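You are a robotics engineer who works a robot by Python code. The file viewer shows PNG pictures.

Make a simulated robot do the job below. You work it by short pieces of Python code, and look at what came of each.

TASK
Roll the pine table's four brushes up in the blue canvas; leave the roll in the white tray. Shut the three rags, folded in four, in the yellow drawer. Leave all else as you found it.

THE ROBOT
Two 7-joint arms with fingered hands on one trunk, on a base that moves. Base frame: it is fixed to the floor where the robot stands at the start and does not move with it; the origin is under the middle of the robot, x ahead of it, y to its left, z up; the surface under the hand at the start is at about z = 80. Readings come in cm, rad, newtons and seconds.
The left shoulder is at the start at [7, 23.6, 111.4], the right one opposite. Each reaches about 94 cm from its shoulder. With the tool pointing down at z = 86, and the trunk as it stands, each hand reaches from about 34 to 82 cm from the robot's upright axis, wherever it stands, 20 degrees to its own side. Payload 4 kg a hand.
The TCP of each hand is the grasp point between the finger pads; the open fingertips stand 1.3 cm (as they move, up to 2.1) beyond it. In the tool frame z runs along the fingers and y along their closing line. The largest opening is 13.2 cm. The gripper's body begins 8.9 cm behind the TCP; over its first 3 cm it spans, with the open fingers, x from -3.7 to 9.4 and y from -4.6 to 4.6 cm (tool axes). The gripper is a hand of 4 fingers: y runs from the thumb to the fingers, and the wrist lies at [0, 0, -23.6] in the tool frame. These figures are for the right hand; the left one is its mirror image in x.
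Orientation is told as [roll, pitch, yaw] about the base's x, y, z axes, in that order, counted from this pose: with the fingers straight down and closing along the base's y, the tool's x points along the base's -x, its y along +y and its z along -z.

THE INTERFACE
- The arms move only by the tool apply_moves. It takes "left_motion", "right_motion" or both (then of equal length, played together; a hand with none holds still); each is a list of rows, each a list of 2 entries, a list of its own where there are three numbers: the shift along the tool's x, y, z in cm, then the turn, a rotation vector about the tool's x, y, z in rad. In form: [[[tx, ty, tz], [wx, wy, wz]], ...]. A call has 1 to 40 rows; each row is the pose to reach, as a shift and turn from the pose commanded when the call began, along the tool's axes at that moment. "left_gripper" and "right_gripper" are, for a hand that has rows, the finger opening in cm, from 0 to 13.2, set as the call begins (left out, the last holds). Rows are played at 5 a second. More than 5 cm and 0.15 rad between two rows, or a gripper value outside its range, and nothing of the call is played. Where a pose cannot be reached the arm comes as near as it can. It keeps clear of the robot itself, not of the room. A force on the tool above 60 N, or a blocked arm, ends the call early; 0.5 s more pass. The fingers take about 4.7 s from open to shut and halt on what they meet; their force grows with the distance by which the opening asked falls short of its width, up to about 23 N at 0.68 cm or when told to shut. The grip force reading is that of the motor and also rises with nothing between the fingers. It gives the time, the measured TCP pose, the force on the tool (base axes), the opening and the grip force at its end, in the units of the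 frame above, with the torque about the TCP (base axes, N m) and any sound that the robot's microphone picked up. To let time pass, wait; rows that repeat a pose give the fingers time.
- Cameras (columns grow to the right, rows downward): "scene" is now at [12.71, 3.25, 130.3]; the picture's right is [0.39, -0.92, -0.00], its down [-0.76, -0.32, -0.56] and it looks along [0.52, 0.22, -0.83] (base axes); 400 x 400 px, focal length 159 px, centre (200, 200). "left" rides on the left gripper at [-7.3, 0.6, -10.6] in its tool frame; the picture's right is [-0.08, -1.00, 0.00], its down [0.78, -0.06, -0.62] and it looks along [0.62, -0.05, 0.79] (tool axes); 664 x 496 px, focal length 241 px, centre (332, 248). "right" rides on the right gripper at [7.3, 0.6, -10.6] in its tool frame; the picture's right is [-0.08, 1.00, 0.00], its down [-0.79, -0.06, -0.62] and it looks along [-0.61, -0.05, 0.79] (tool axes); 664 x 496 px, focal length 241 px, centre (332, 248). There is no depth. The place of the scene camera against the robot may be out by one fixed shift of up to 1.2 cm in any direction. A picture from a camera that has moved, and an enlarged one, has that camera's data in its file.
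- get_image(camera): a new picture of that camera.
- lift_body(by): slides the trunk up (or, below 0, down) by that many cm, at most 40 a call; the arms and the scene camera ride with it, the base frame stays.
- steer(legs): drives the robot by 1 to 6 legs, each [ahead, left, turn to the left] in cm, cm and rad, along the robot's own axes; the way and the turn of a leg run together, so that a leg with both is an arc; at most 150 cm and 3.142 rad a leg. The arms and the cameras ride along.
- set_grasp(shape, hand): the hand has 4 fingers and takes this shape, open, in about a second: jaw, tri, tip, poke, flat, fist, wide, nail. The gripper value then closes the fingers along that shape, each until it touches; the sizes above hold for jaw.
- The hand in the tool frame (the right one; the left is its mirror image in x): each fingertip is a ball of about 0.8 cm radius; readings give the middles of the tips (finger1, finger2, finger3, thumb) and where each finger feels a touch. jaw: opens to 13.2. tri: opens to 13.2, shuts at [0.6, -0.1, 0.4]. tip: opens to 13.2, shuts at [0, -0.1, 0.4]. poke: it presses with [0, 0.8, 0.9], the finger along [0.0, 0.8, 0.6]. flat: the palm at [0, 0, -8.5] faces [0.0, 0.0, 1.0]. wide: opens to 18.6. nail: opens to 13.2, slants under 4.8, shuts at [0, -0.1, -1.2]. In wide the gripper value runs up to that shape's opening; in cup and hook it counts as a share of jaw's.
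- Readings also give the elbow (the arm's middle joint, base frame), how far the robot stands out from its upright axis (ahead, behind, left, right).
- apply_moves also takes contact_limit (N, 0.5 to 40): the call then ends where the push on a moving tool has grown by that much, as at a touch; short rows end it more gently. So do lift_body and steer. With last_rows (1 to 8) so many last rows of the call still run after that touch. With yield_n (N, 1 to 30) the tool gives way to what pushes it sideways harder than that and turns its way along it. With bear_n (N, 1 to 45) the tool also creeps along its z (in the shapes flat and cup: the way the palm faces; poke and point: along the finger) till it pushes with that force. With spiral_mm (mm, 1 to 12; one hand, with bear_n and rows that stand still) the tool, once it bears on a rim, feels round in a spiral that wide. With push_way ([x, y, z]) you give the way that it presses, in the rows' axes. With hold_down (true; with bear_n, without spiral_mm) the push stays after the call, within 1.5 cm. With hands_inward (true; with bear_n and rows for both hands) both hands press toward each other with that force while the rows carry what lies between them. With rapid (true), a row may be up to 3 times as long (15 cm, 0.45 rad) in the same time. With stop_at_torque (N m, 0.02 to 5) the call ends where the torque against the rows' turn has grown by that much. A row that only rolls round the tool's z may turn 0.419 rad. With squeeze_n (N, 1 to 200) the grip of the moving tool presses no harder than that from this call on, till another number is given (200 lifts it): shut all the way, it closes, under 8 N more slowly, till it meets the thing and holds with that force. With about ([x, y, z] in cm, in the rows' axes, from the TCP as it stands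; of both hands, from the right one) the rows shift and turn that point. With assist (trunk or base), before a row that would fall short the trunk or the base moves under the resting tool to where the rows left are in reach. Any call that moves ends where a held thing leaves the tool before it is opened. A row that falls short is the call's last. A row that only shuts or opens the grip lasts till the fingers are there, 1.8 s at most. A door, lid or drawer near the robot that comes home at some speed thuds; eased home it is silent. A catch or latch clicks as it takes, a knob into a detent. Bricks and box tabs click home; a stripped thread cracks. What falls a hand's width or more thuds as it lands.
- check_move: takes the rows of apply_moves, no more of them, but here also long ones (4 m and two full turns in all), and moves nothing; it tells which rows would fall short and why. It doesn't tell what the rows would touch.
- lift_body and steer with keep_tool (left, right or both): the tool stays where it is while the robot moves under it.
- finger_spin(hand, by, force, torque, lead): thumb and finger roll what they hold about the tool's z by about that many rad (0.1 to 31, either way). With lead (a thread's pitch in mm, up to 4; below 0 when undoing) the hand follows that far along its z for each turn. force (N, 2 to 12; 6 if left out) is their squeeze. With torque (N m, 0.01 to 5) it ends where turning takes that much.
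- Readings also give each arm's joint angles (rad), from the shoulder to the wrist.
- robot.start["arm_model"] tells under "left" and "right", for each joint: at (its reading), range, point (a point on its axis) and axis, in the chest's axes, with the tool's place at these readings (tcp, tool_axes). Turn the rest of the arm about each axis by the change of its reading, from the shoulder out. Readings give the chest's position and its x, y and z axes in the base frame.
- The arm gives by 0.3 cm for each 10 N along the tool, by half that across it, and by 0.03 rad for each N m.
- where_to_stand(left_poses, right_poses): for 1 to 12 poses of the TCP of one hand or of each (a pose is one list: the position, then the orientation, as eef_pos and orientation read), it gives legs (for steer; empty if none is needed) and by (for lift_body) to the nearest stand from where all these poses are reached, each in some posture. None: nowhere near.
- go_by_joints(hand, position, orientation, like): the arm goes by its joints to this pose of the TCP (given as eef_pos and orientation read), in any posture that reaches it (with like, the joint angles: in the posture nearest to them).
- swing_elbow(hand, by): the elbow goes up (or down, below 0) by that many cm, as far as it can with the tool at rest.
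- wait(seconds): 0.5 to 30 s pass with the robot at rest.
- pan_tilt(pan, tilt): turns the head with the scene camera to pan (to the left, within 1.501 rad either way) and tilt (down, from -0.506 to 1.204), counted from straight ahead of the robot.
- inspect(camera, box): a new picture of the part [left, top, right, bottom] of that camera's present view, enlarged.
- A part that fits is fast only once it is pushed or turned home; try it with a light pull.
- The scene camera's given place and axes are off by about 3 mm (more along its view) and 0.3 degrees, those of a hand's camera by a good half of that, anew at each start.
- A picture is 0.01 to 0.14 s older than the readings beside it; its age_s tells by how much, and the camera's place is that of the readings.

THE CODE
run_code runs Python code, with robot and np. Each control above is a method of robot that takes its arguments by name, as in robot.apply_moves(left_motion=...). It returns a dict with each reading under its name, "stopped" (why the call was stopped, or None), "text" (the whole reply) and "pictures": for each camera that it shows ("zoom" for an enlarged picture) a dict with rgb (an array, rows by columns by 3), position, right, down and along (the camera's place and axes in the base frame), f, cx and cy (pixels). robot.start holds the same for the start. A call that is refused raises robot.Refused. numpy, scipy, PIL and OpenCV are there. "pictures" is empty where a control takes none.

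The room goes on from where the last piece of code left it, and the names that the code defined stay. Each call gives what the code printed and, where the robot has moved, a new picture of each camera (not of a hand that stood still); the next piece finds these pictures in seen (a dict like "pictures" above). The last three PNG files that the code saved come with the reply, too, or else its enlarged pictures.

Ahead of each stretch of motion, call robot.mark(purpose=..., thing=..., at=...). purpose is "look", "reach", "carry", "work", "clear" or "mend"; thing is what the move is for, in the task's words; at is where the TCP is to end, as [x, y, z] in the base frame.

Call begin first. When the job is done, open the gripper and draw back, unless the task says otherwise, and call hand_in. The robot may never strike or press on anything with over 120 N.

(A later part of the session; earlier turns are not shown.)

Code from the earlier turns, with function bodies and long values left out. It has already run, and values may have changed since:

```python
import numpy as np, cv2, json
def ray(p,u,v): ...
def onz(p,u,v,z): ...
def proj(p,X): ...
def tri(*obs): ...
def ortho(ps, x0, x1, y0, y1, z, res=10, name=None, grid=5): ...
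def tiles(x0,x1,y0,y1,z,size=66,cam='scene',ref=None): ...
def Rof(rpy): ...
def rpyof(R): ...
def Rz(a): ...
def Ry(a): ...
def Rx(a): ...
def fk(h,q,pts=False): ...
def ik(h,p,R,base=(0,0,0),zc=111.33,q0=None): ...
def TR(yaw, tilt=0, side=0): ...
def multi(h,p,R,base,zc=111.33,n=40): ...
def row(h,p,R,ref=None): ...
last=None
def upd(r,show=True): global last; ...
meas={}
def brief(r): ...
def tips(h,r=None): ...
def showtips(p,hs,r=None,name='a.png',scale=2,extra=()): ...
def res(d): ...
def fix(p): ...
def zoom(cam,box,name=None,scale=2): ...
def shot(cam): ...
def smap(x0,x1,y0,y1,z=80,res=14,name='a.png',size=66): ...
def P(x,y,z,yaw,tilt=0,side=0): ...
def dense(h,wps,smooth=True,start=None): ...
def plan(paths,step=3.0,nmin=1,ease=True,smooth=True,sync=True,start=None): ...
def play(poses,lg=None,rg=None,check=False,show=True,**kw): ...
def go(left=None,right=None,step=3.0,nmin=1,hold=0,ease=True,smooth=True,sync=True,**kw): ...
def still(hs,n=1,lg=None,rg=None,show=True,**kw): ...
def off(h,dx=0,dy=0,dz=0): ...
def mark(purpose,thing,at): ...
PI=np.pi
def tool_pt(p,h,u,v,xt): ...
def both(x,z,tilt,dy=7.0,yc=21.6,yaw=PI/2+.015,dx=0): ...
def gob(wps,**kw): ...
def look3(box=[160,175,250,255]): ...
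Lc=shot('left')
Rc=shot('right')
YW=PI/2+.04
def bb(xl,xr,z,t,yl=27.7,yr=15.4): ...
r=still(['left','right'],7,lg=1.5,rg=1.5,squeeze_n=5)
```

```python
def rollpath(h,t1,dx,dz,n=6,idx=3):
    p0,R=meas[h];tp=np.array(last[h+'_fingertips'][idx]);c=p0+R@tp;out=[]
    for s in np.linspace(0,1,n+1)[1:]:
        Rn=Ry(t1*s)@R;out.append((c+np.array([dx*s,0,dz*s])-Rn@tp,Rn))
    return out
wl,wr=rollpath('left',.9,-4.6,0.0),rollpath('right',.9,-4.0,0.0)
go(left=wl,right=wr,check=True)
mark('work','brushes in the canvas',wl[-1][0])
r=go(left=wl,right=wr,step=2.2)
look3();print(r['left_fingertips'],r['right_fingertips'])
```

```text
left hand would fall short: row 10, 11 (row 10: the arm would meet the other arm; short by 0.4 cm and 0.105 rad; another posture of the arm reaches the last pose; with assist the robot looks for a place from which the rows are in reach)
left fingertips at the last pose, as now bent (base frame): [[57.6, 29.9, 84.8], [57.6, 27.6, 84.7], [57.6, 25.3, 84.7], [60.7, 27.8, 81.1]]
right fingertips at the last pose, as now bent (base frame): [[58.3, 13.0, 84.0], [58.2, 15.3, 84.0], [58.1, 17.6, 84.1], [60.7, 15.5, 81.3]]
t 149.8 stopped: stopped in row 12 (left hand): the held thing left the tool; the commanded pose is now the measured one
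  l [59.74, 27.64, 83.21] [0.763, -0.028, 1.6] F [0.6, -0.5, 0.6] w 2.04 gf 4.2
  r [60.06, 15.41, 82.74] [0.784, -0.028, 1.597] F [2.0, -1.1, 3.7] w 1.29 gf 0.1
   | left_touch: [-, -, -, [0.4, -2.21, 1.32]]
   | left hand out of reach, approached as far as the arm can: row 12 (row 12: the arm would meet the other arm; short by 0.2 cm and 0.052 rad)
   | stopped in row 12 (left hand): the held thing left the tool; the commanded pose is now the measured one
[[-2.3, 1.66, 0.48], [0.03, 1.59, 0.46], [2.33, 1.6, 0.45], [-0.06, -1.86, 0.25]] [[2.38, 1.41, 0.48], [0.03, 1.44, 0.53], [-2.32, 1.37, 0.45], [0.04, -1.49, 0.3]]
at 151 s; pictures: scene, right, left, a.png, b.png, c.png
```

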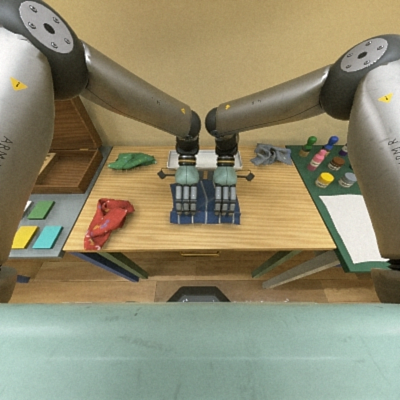

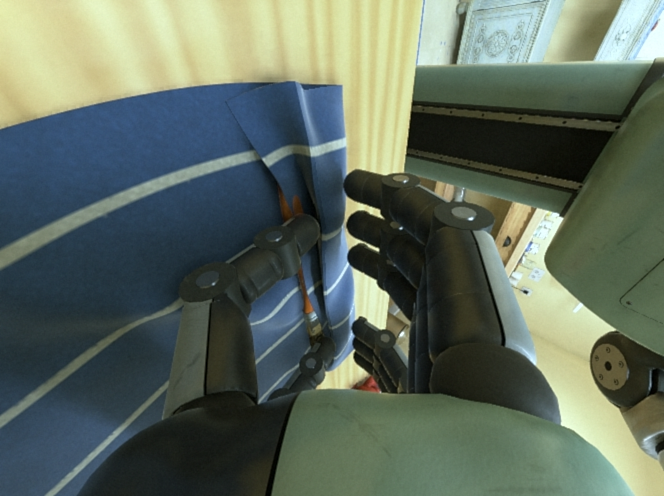

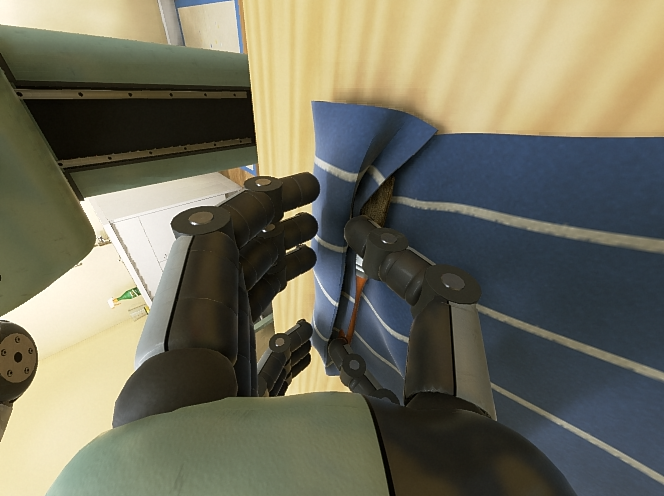

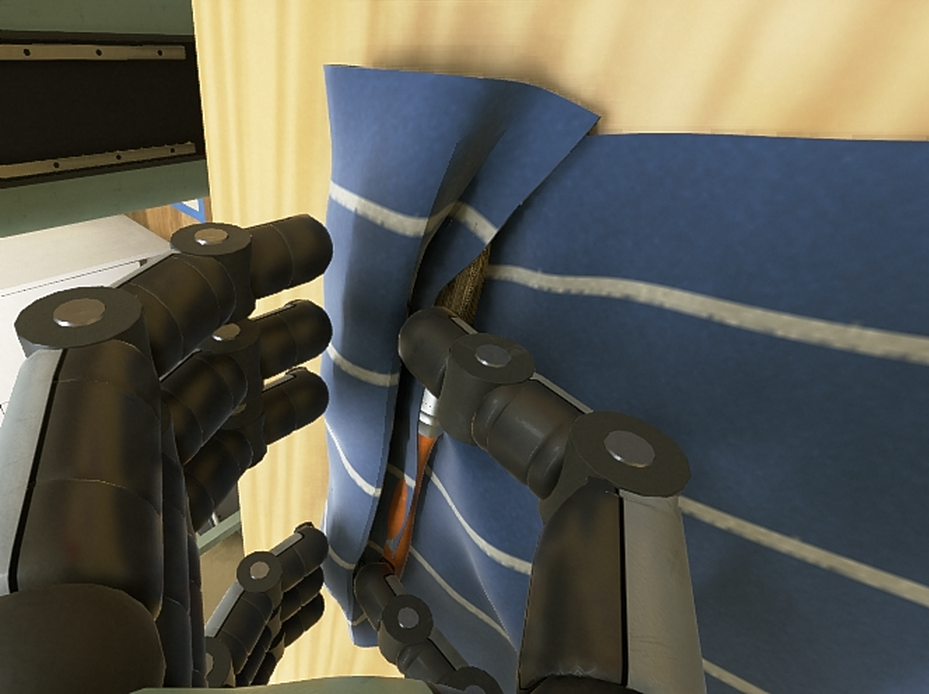

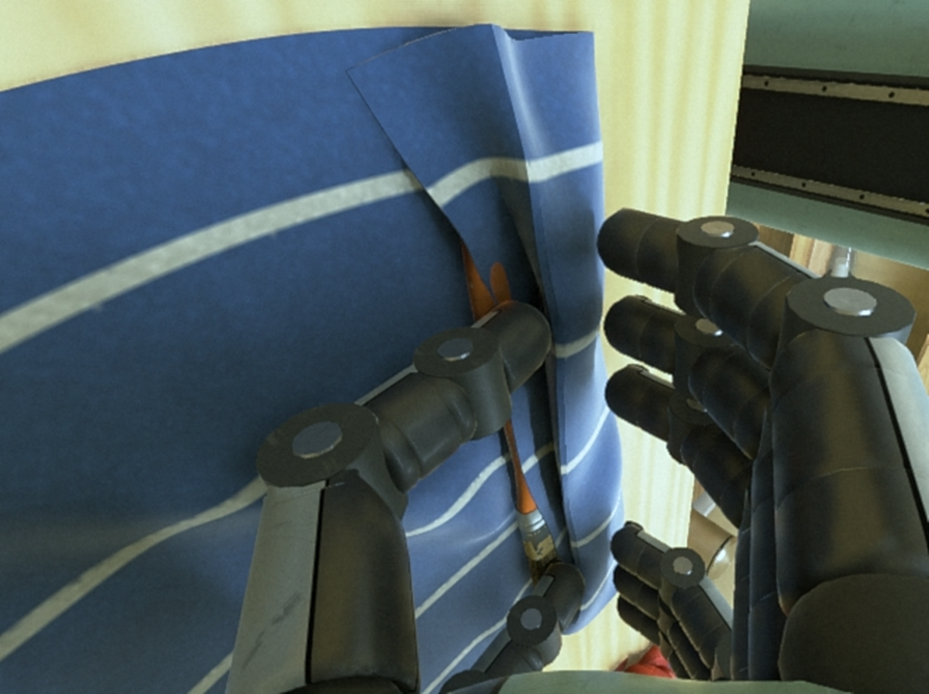

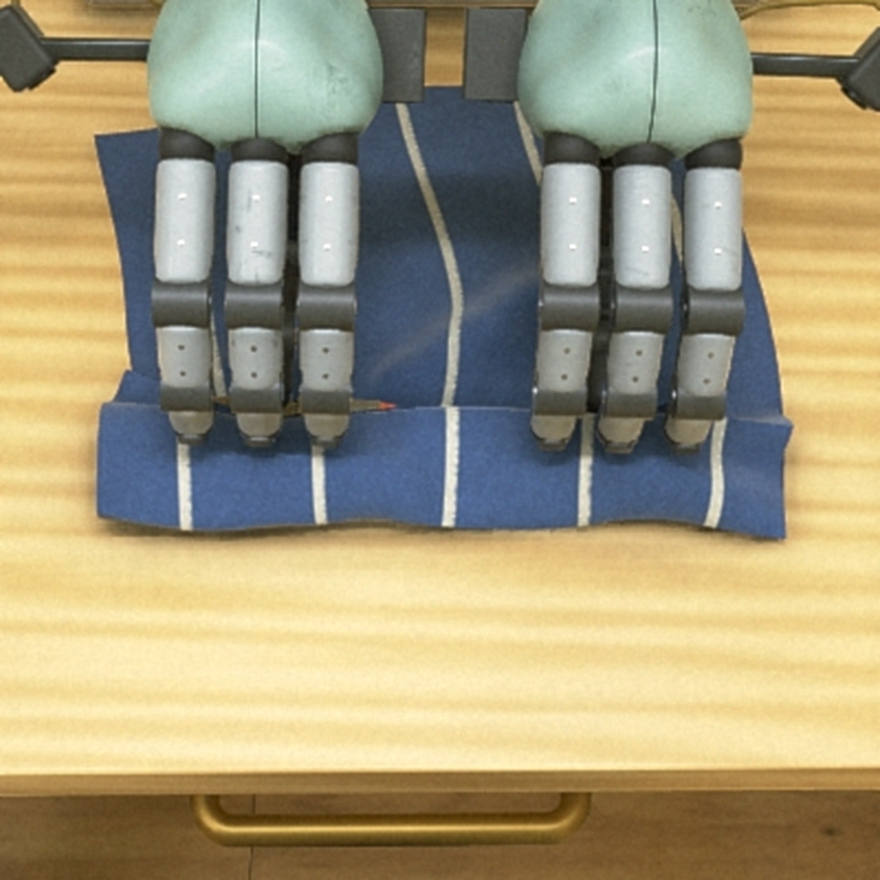

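```python
mark('clear','blue canvas',[72,29,87])
r=go(left=[P(61.2,27.7,83.6,YW,.72),P(63,28,86,YW,.5),P(70,29.5,88,YW,0)],right=[P(61.4,15.3,83.2,YW,.72),P(63.2,15,86,YW,.5),P(71,14,88,YW,0)],step=2.4)
T=smap(46,84,3,41,80.3,res=22,name='a.png')
Lc=shot('left');Rc=shot('right')
a=ortho([Lc],52,86,14,40,80.2,res=22,name='b.png');b=ortho([Rc],52,86,3,29,80.2,res=22,name='c.png')
```

```text
t 153.8 stopped: None
  l [69.99, 29.52, 87.97] [0.0, 0.004, 1.611] F [0.0, 0.2, 0.0] w 1.53 gf 0.0
  r [70.99, 14.03, 87.97] [-0.002, -0.002, 1.611] F [-0.1, -0.1, -0.6] w 1.5 gf 0.1
at 154 s; pictures: scene, right, left, a.png, b.png, c.png
```

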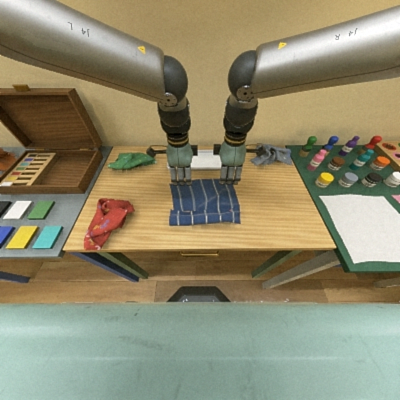

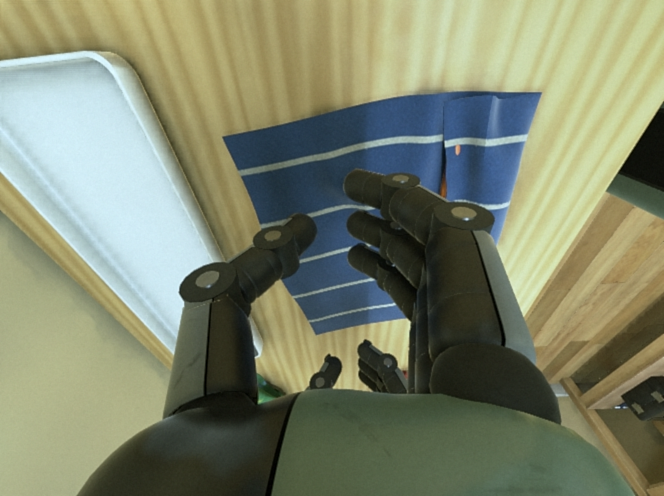

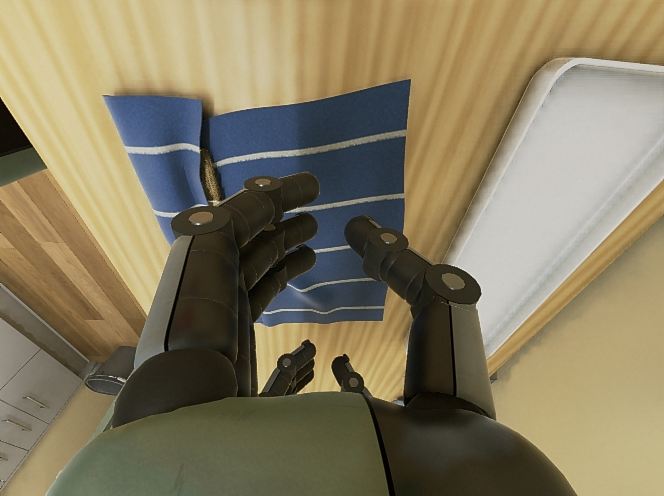

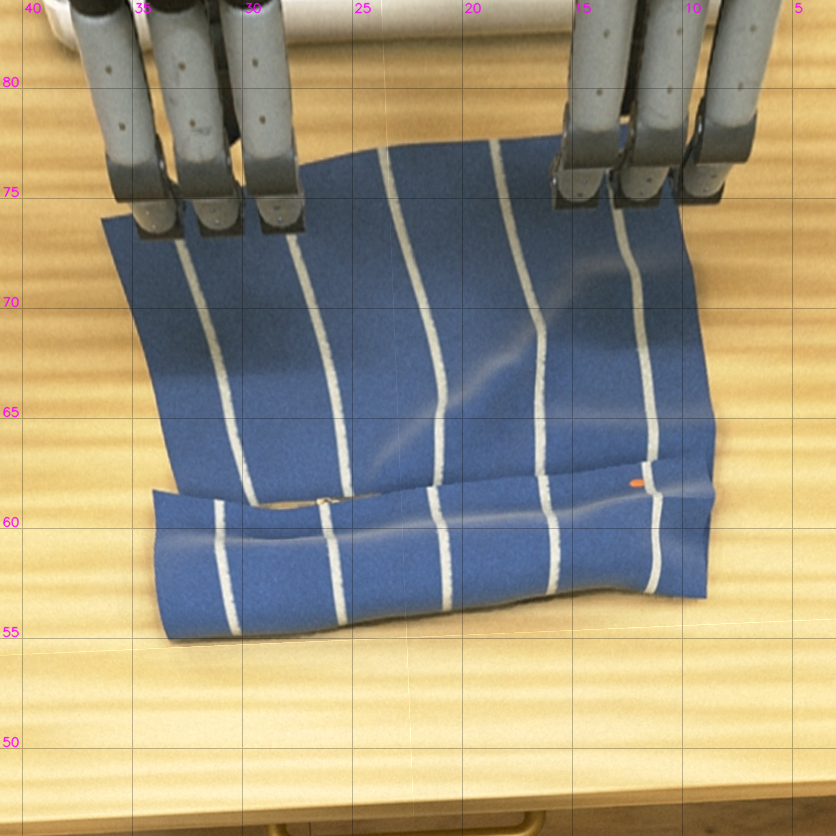

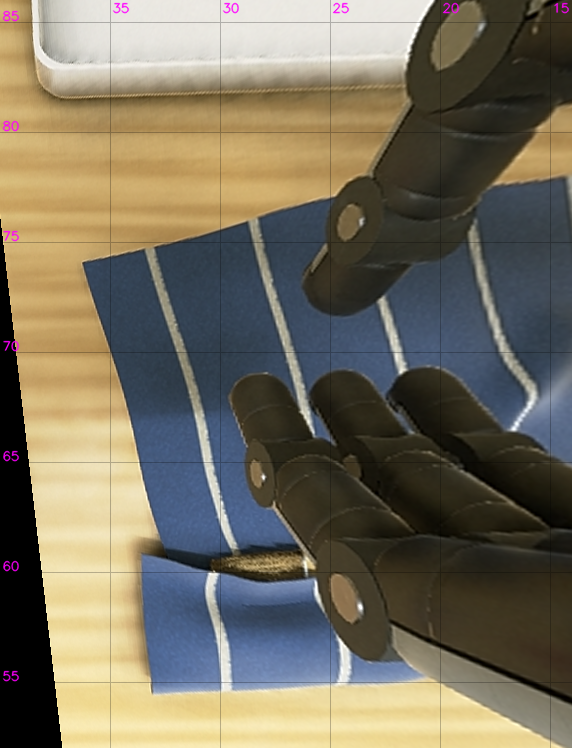

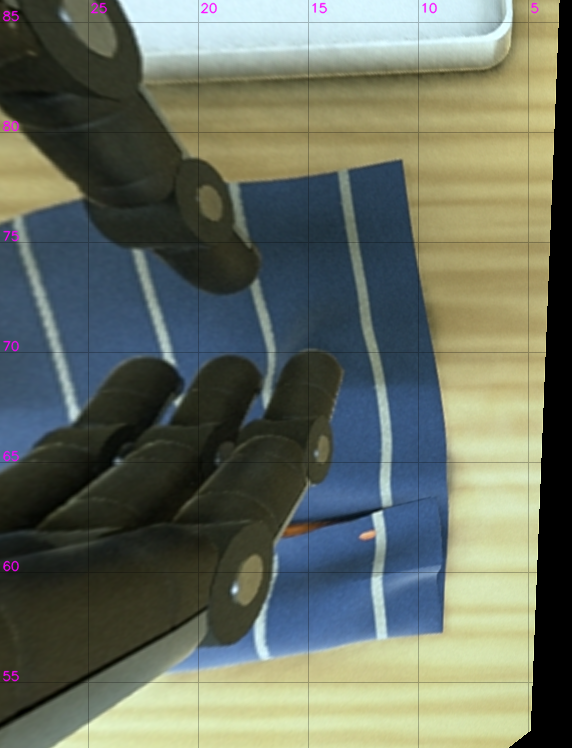

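```python
pl=zoom('left',[90,80,250,240],'a.png',1.7);pr=zoom('right',[400,80,560,240],'b.png',1.7);ps=zoom('scene',[165,195,245,235],'c.png',3)
print(pl['rgb'].shape,ps['rgb'].shape)
```

```text
(496, 664, 3) (400, 400, 3)
at 154 s; pictures: a.png, b.png, c.png
```

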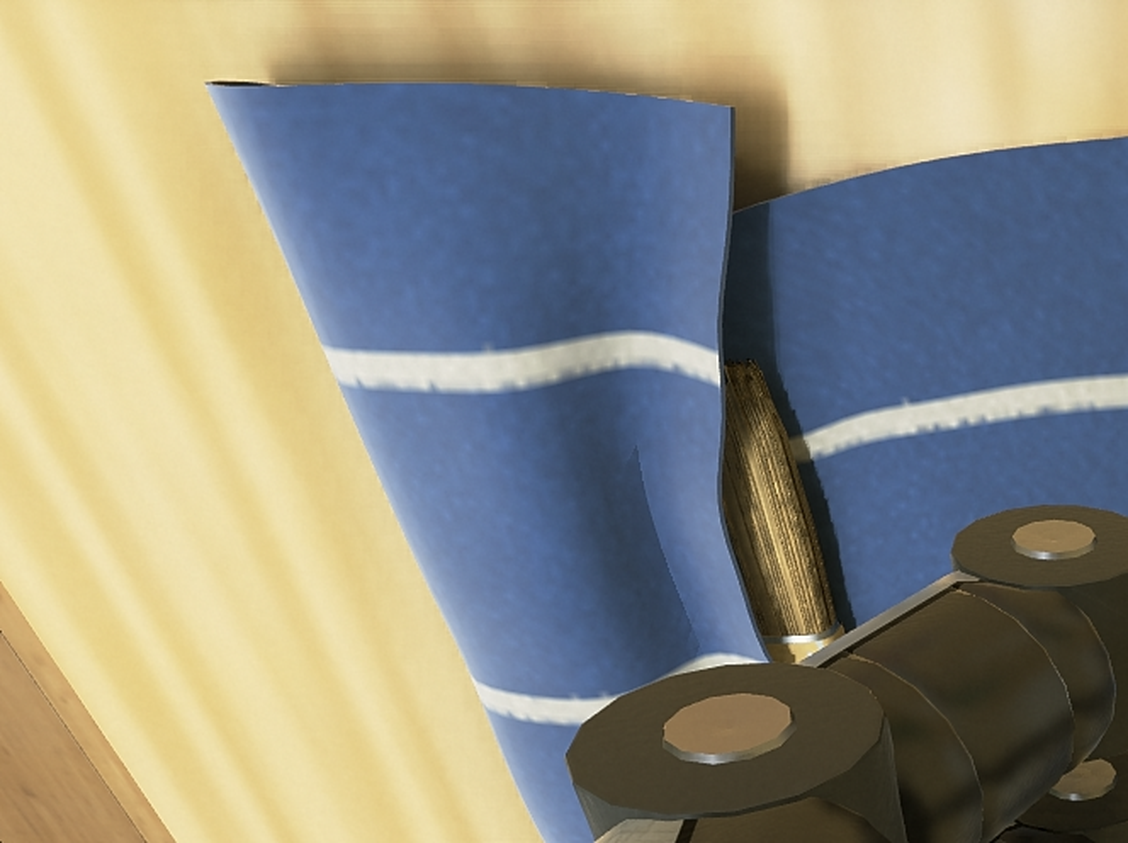

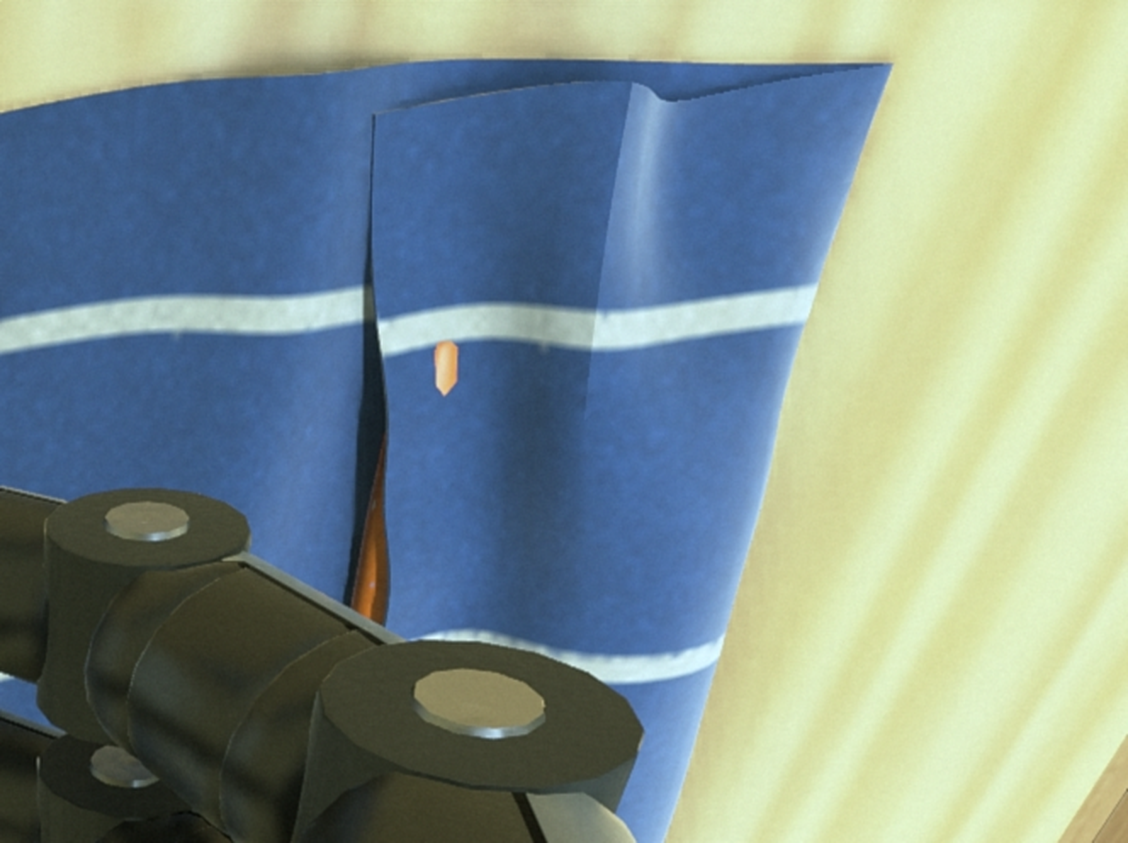

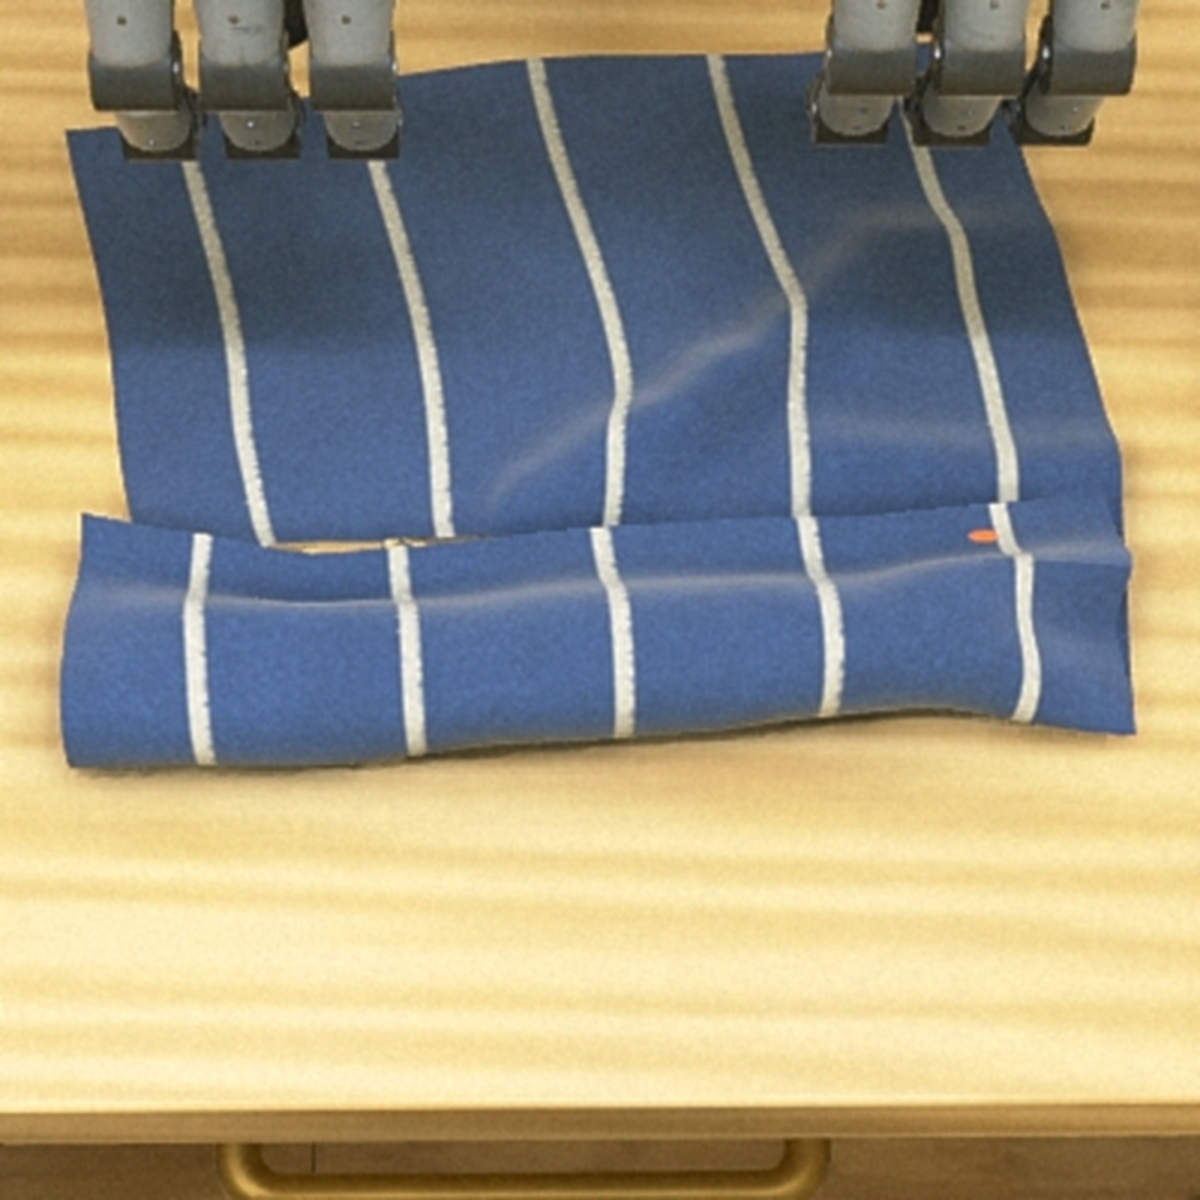

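```python
def T2(p1,s1,a,p2,s2,b):
    X,e=tri((p1,a[0]/s1,a[1]/s1),(p2,b[0]/s2,b[1]/s2));return X.round(2),round(float(e[0]),2)
print('L corner',T2(ps,3,(84,514),pl,1.7,(733,107)))
print('L s1 edge',T2(ps,3,(203,534),pl,1.7,(720,368)))
print('L s1 crest',T2(ps,3,(195,600),pl,1.7,(630,349)))
print('L s1 near',T2(ps,3,(203,735),pl,1.7,(340,368)))
print('L fold',T2(ps,3,(70,766),pl,1.7,(207,83)))
print('R s5 edge',T2(ps,3,(997,504),pr,1.7,(381,337)))
print('R s5 crest',T2(ps,3,(1022,560),pr,1.7,(594,331)))
print('R fold',T2(ps,3,(1135,733),pr,1.7,(892,65)))
print('orange spot',T2(ps,3,(983,536),pr,1.7,(446,368)))
print(onz(pl,760/1.7,362/1.7,80.5),onz(pl,843/1.7,630/1.7,80.5),onz(pr,352/1.7,600/1.7,80.4))
```

```text
L corner (array([61.22, 33.78, 81.13]), 0.06)
L s1 edge (array([60.58, 30.79, 81.47]), 0.04)
L s1 crest (array([59.13, 30.79, 80.9 ]), 0.13)
L s1 near (array([55.45, 30.15, 81.2 ]), 0.08)
L fold (array([54.79, 33.2 , 80.66]), 0.04)
R s5 edge (array([62.83, 11.71, 80.54]), 0.02)
R s5 crest (array([60.61, 11.45, 81.6 ]), 0.02)
R fold (array([57.04,  8.86, 79.96]), 0.05)
orange spot (array([61.87, 12.13, 80.6 ]), 0.03)
[60.68 30.56 80.5 ] [61.16 26.55 80.5 ] [62.26 15.68 80.4 ]
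at 154 s; pictures: none, as the robot has not moved
```

```python
def ok(**k):
    paths={h:(w if isinstance(w,list) else [w]) for h,w in k.items() if h in('left','right')}
    poses=plan(paths,k.get('step',3.0));n=len(next(iter(poses.values())))
    idx=np.unique(np.linspace(0,n-1,min(n,40)).round().astype(int))
    t=robot.check_move(**{h+'_motion':[row(h,*ps[i],meas[h]) for i in idx] for h,ps in poses.items()})['text']
    good='every row is in reach' in t
    if not good: print(t)
    return good
mark('reach','blue canvas',[72.7,29.5,81.4])
wl=[P(72.5,29.5,84,PI/2+.2,.02),P(72.7,29.5,81.6,PI/2+.22,.025)];wr=[P(74.6,16.3,84,PI/2+.12,.02),P(75.0,16.4,81.6,PI/2+.13,.035)]
if ok(left=wl,right=wr):
    r=go(left=wl,right=wr,lg=3.2,rg=3.2,step=2,squeeze_n=14,show=False)
    r=still(['left','right'],4,bear_n=4)
    r=still(['left','right'],7,lg=0,rg=0,bear_n=4,squeeze_n=14)
    zoom('left',[230,90,460,390],'a.png',1.3);zoom('right',[200,90,430,390],'b.png',1.3)
```

```text
t 156.9 stopped: None
  l [72.74, 29.51, 81.33] [0.017, -0.007, 1.789] F [0.0, 0.9, 4.7] w 3.16 gf 0.1
  r [75.0, 16.37, 81.11] [0.033, -0.002, 1.696] F [0.2, -1.0, 2.8] w 3.13 gf 0.0
   | right_touch: [-, -, -, [-0.05, -2.84, 1.48]]
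t 160.4 stopped: None
  l [72.75, 29.48, 81.44] [0.021, -0.005, 1.789] F [1.3, -1.3, 4.0] w 0.0 gf 14.1
  r [75.0, 16.44, 81.2] [0.035, -0.004, 1.698] F [-0.6, 0.3, 3.9] w 0.0 gf 14.5
at 161 s; pictures: scene, right, left, a.png, b.png
```

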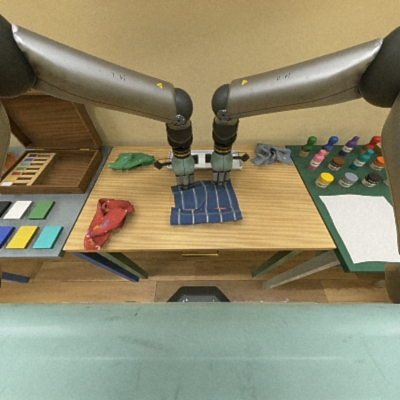

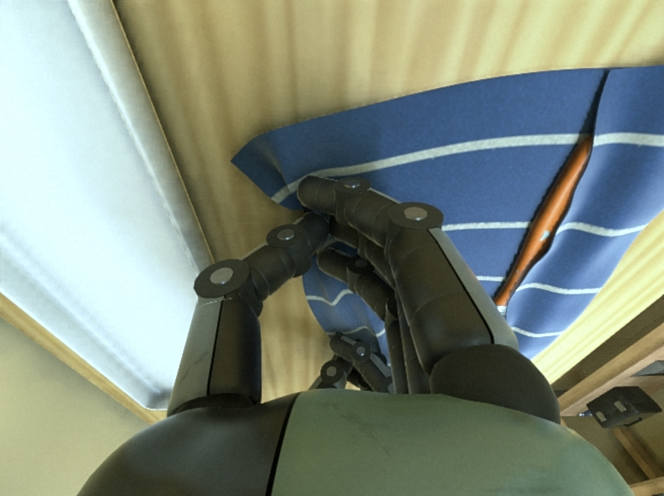

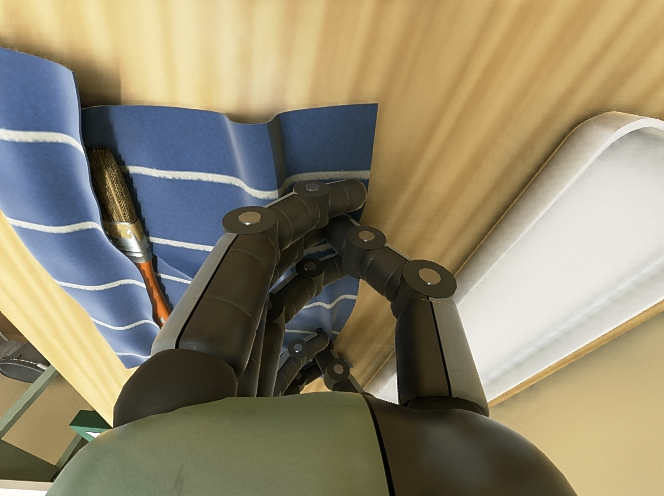

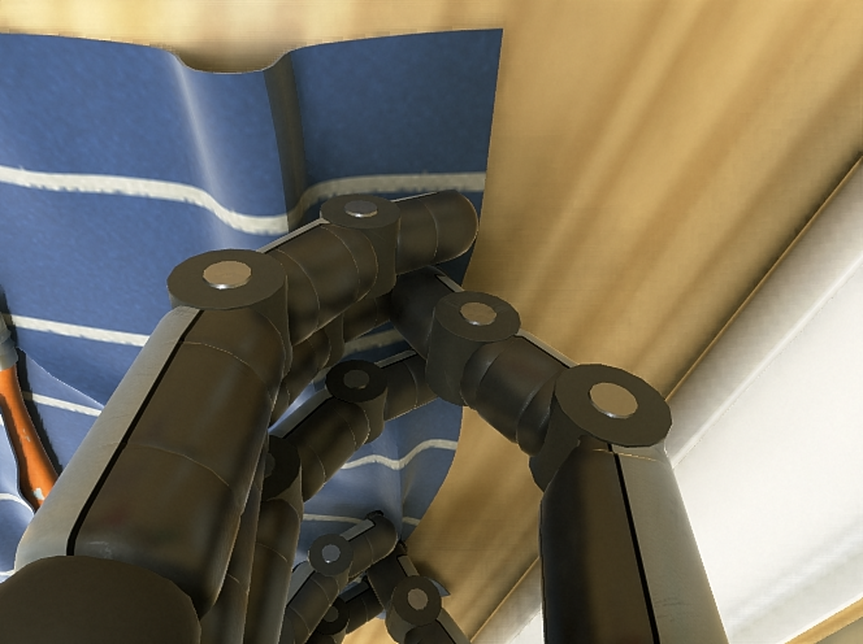

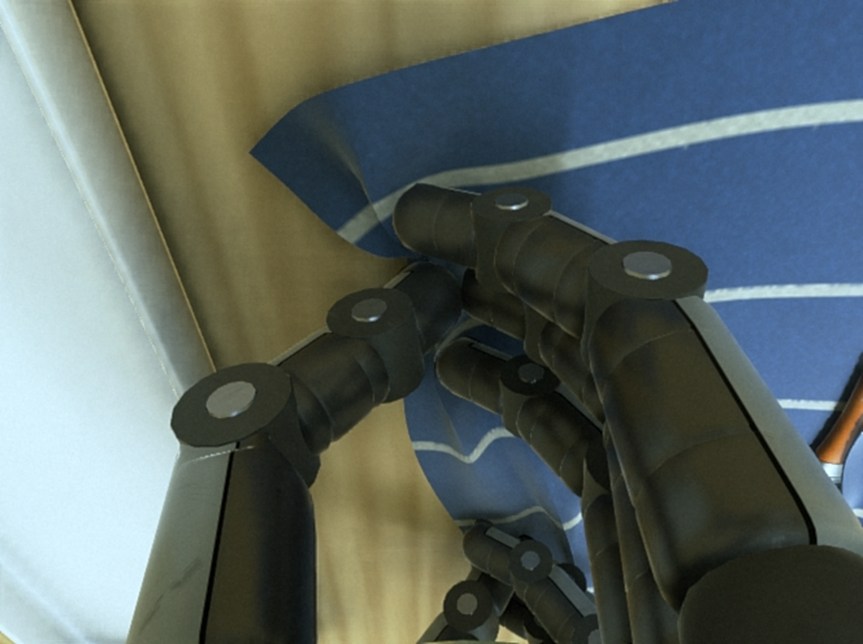

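```python
mark('work','blue canvas',[71,29,85])
r=go(left=P(71,28.9,85,PI/2+.2,0),right=P(73.5,16.3,85,PI/2+.13,0),step=1.2,ease=False)
zoom('left',[130,50,460,390],'a.png',1.3);zoom('right',[200,50,630,390],'b.png',1.3);ps=zoom('scene',[165,170,245,235],'c.png',2.5)
```

```text
t 162.4 stopped: None
  l [70.95, 28.91, 84.9] [-0.002, -0.004, 1.771] F [-0.3, -0.2, 0.0] w 0.0 gf 2.7
  r [73.44, 16.27, 84.74] [0.005, -0.002, 1.7] F [0.1, -0.1, -0.7] w 0.0 gf 14.0
at 163 s; pictures: scene, right, left, a.png, b.png, c.png
```

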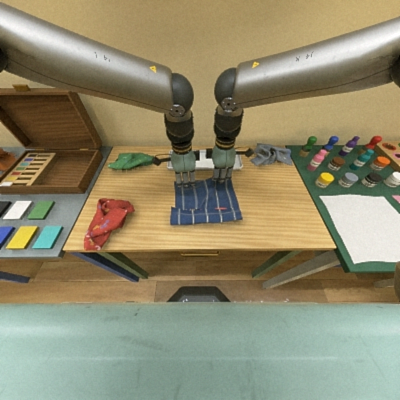

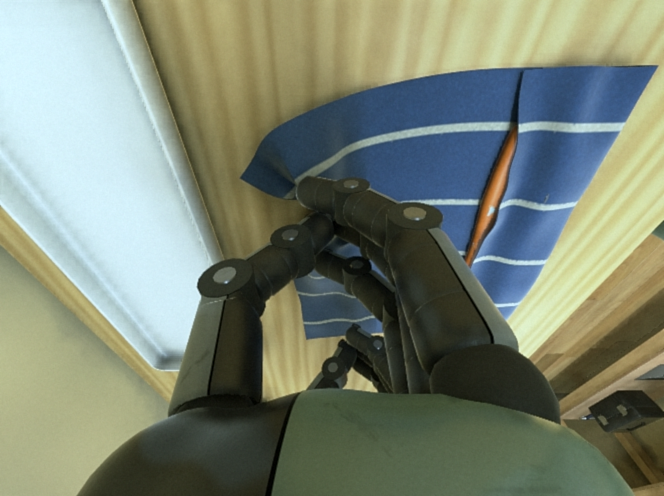

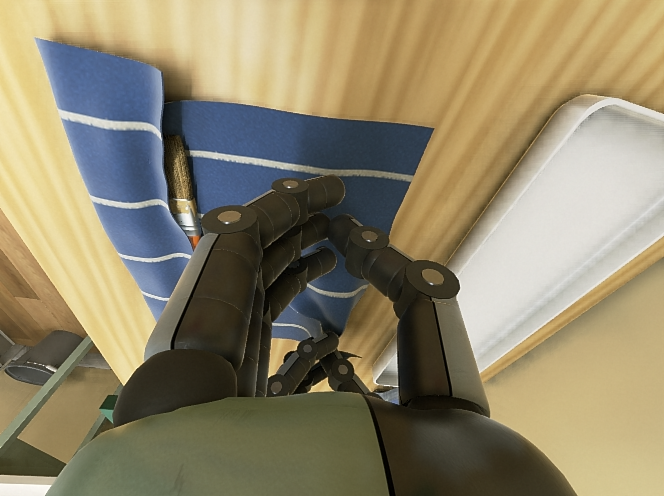

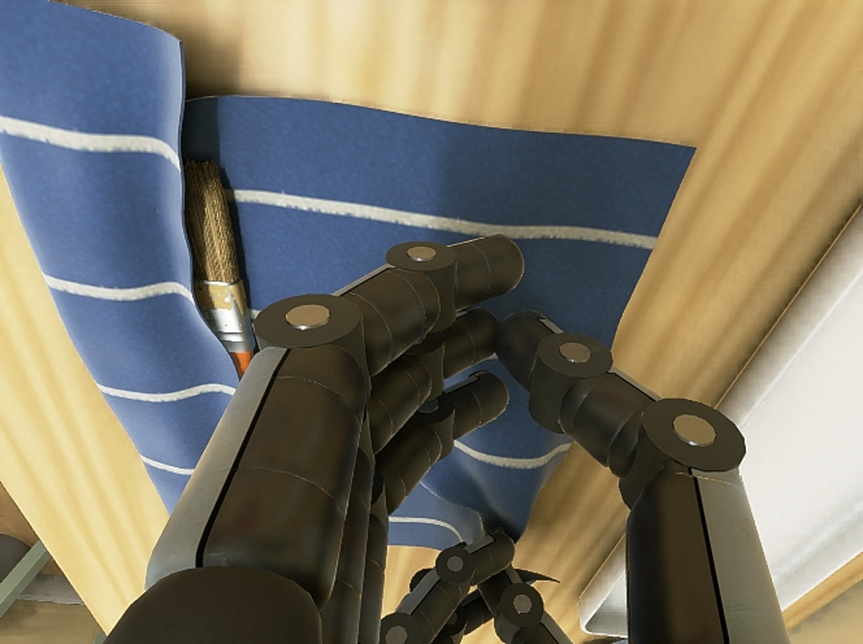

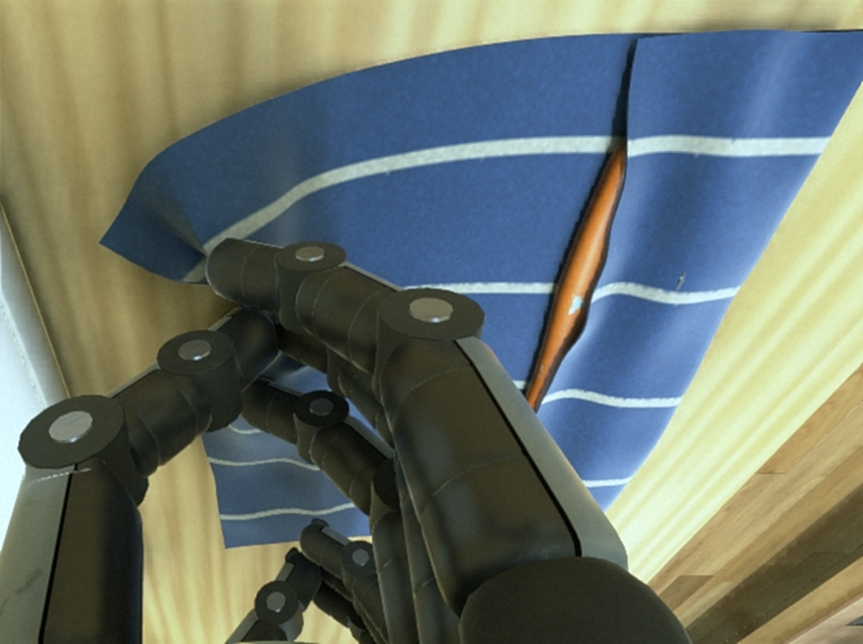

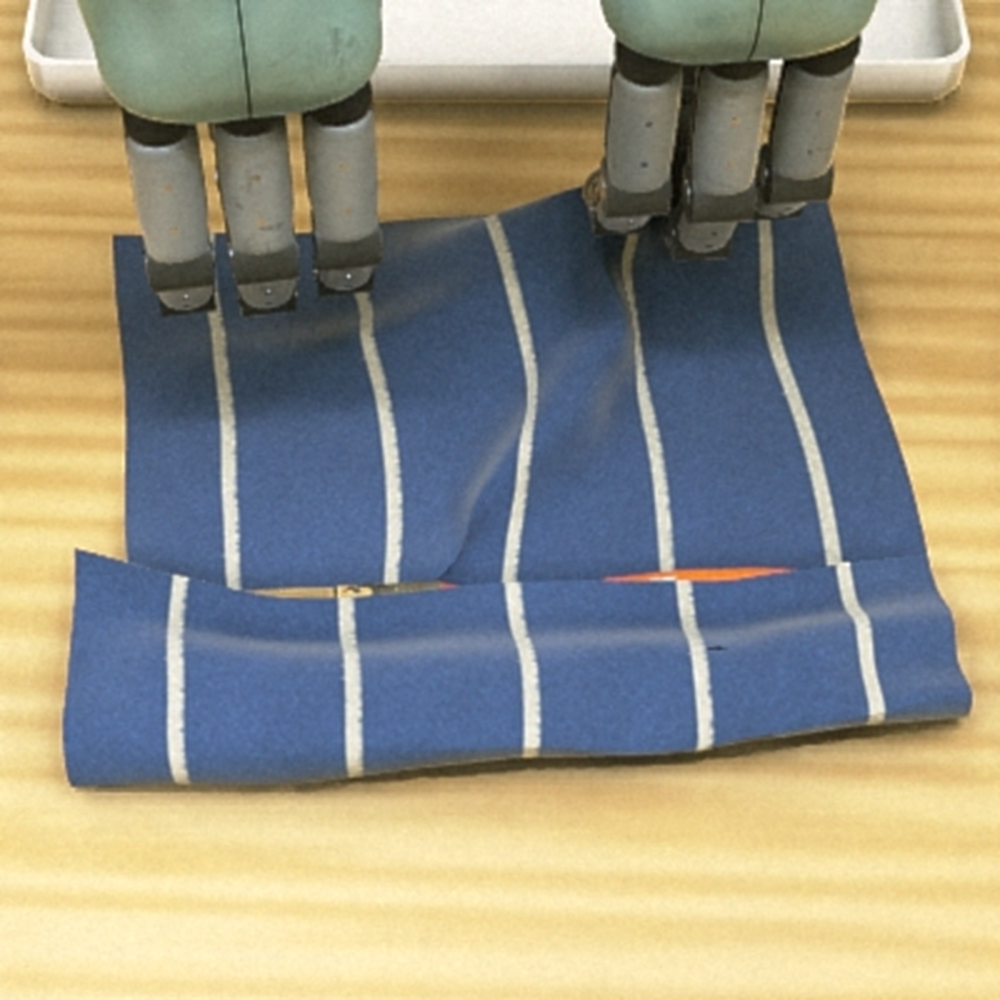

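```python
mark('mend','blue canvas',[72,29,88])
wl=P(72,29.3,88.5,PI/2+.1,.25);wr=P(70.3,16.6,89,PI/2+.11,0)
if ok(left=wl,right=wr): r=go(left=wl,right=wr,lg=4.5,step=1.2,nmin=8)
pl=zoom('left',[230,80,460,380],'a.png',1.6);ps=zoom('scene',[160,165,230,235],'c.png',2.5);pr=zoom('right',[250,220,400,380],'b.png',1.6)
```

```text
t 164.8 stopped: None
  l [72.07, 29.26, 88.46] [0.249, -0.026, 1.665] F [0.0, -0.5, -0.3] w 4.52 gf 0.0
  r [70.32, 16.56, 89.05] [-0.004, -0.002, 1.691] F [0.1, -0.1, -0.7] w 0.0 gf 14.5
at 166 s; pictures: scene, right, left, a.png, c.png, b.png
```

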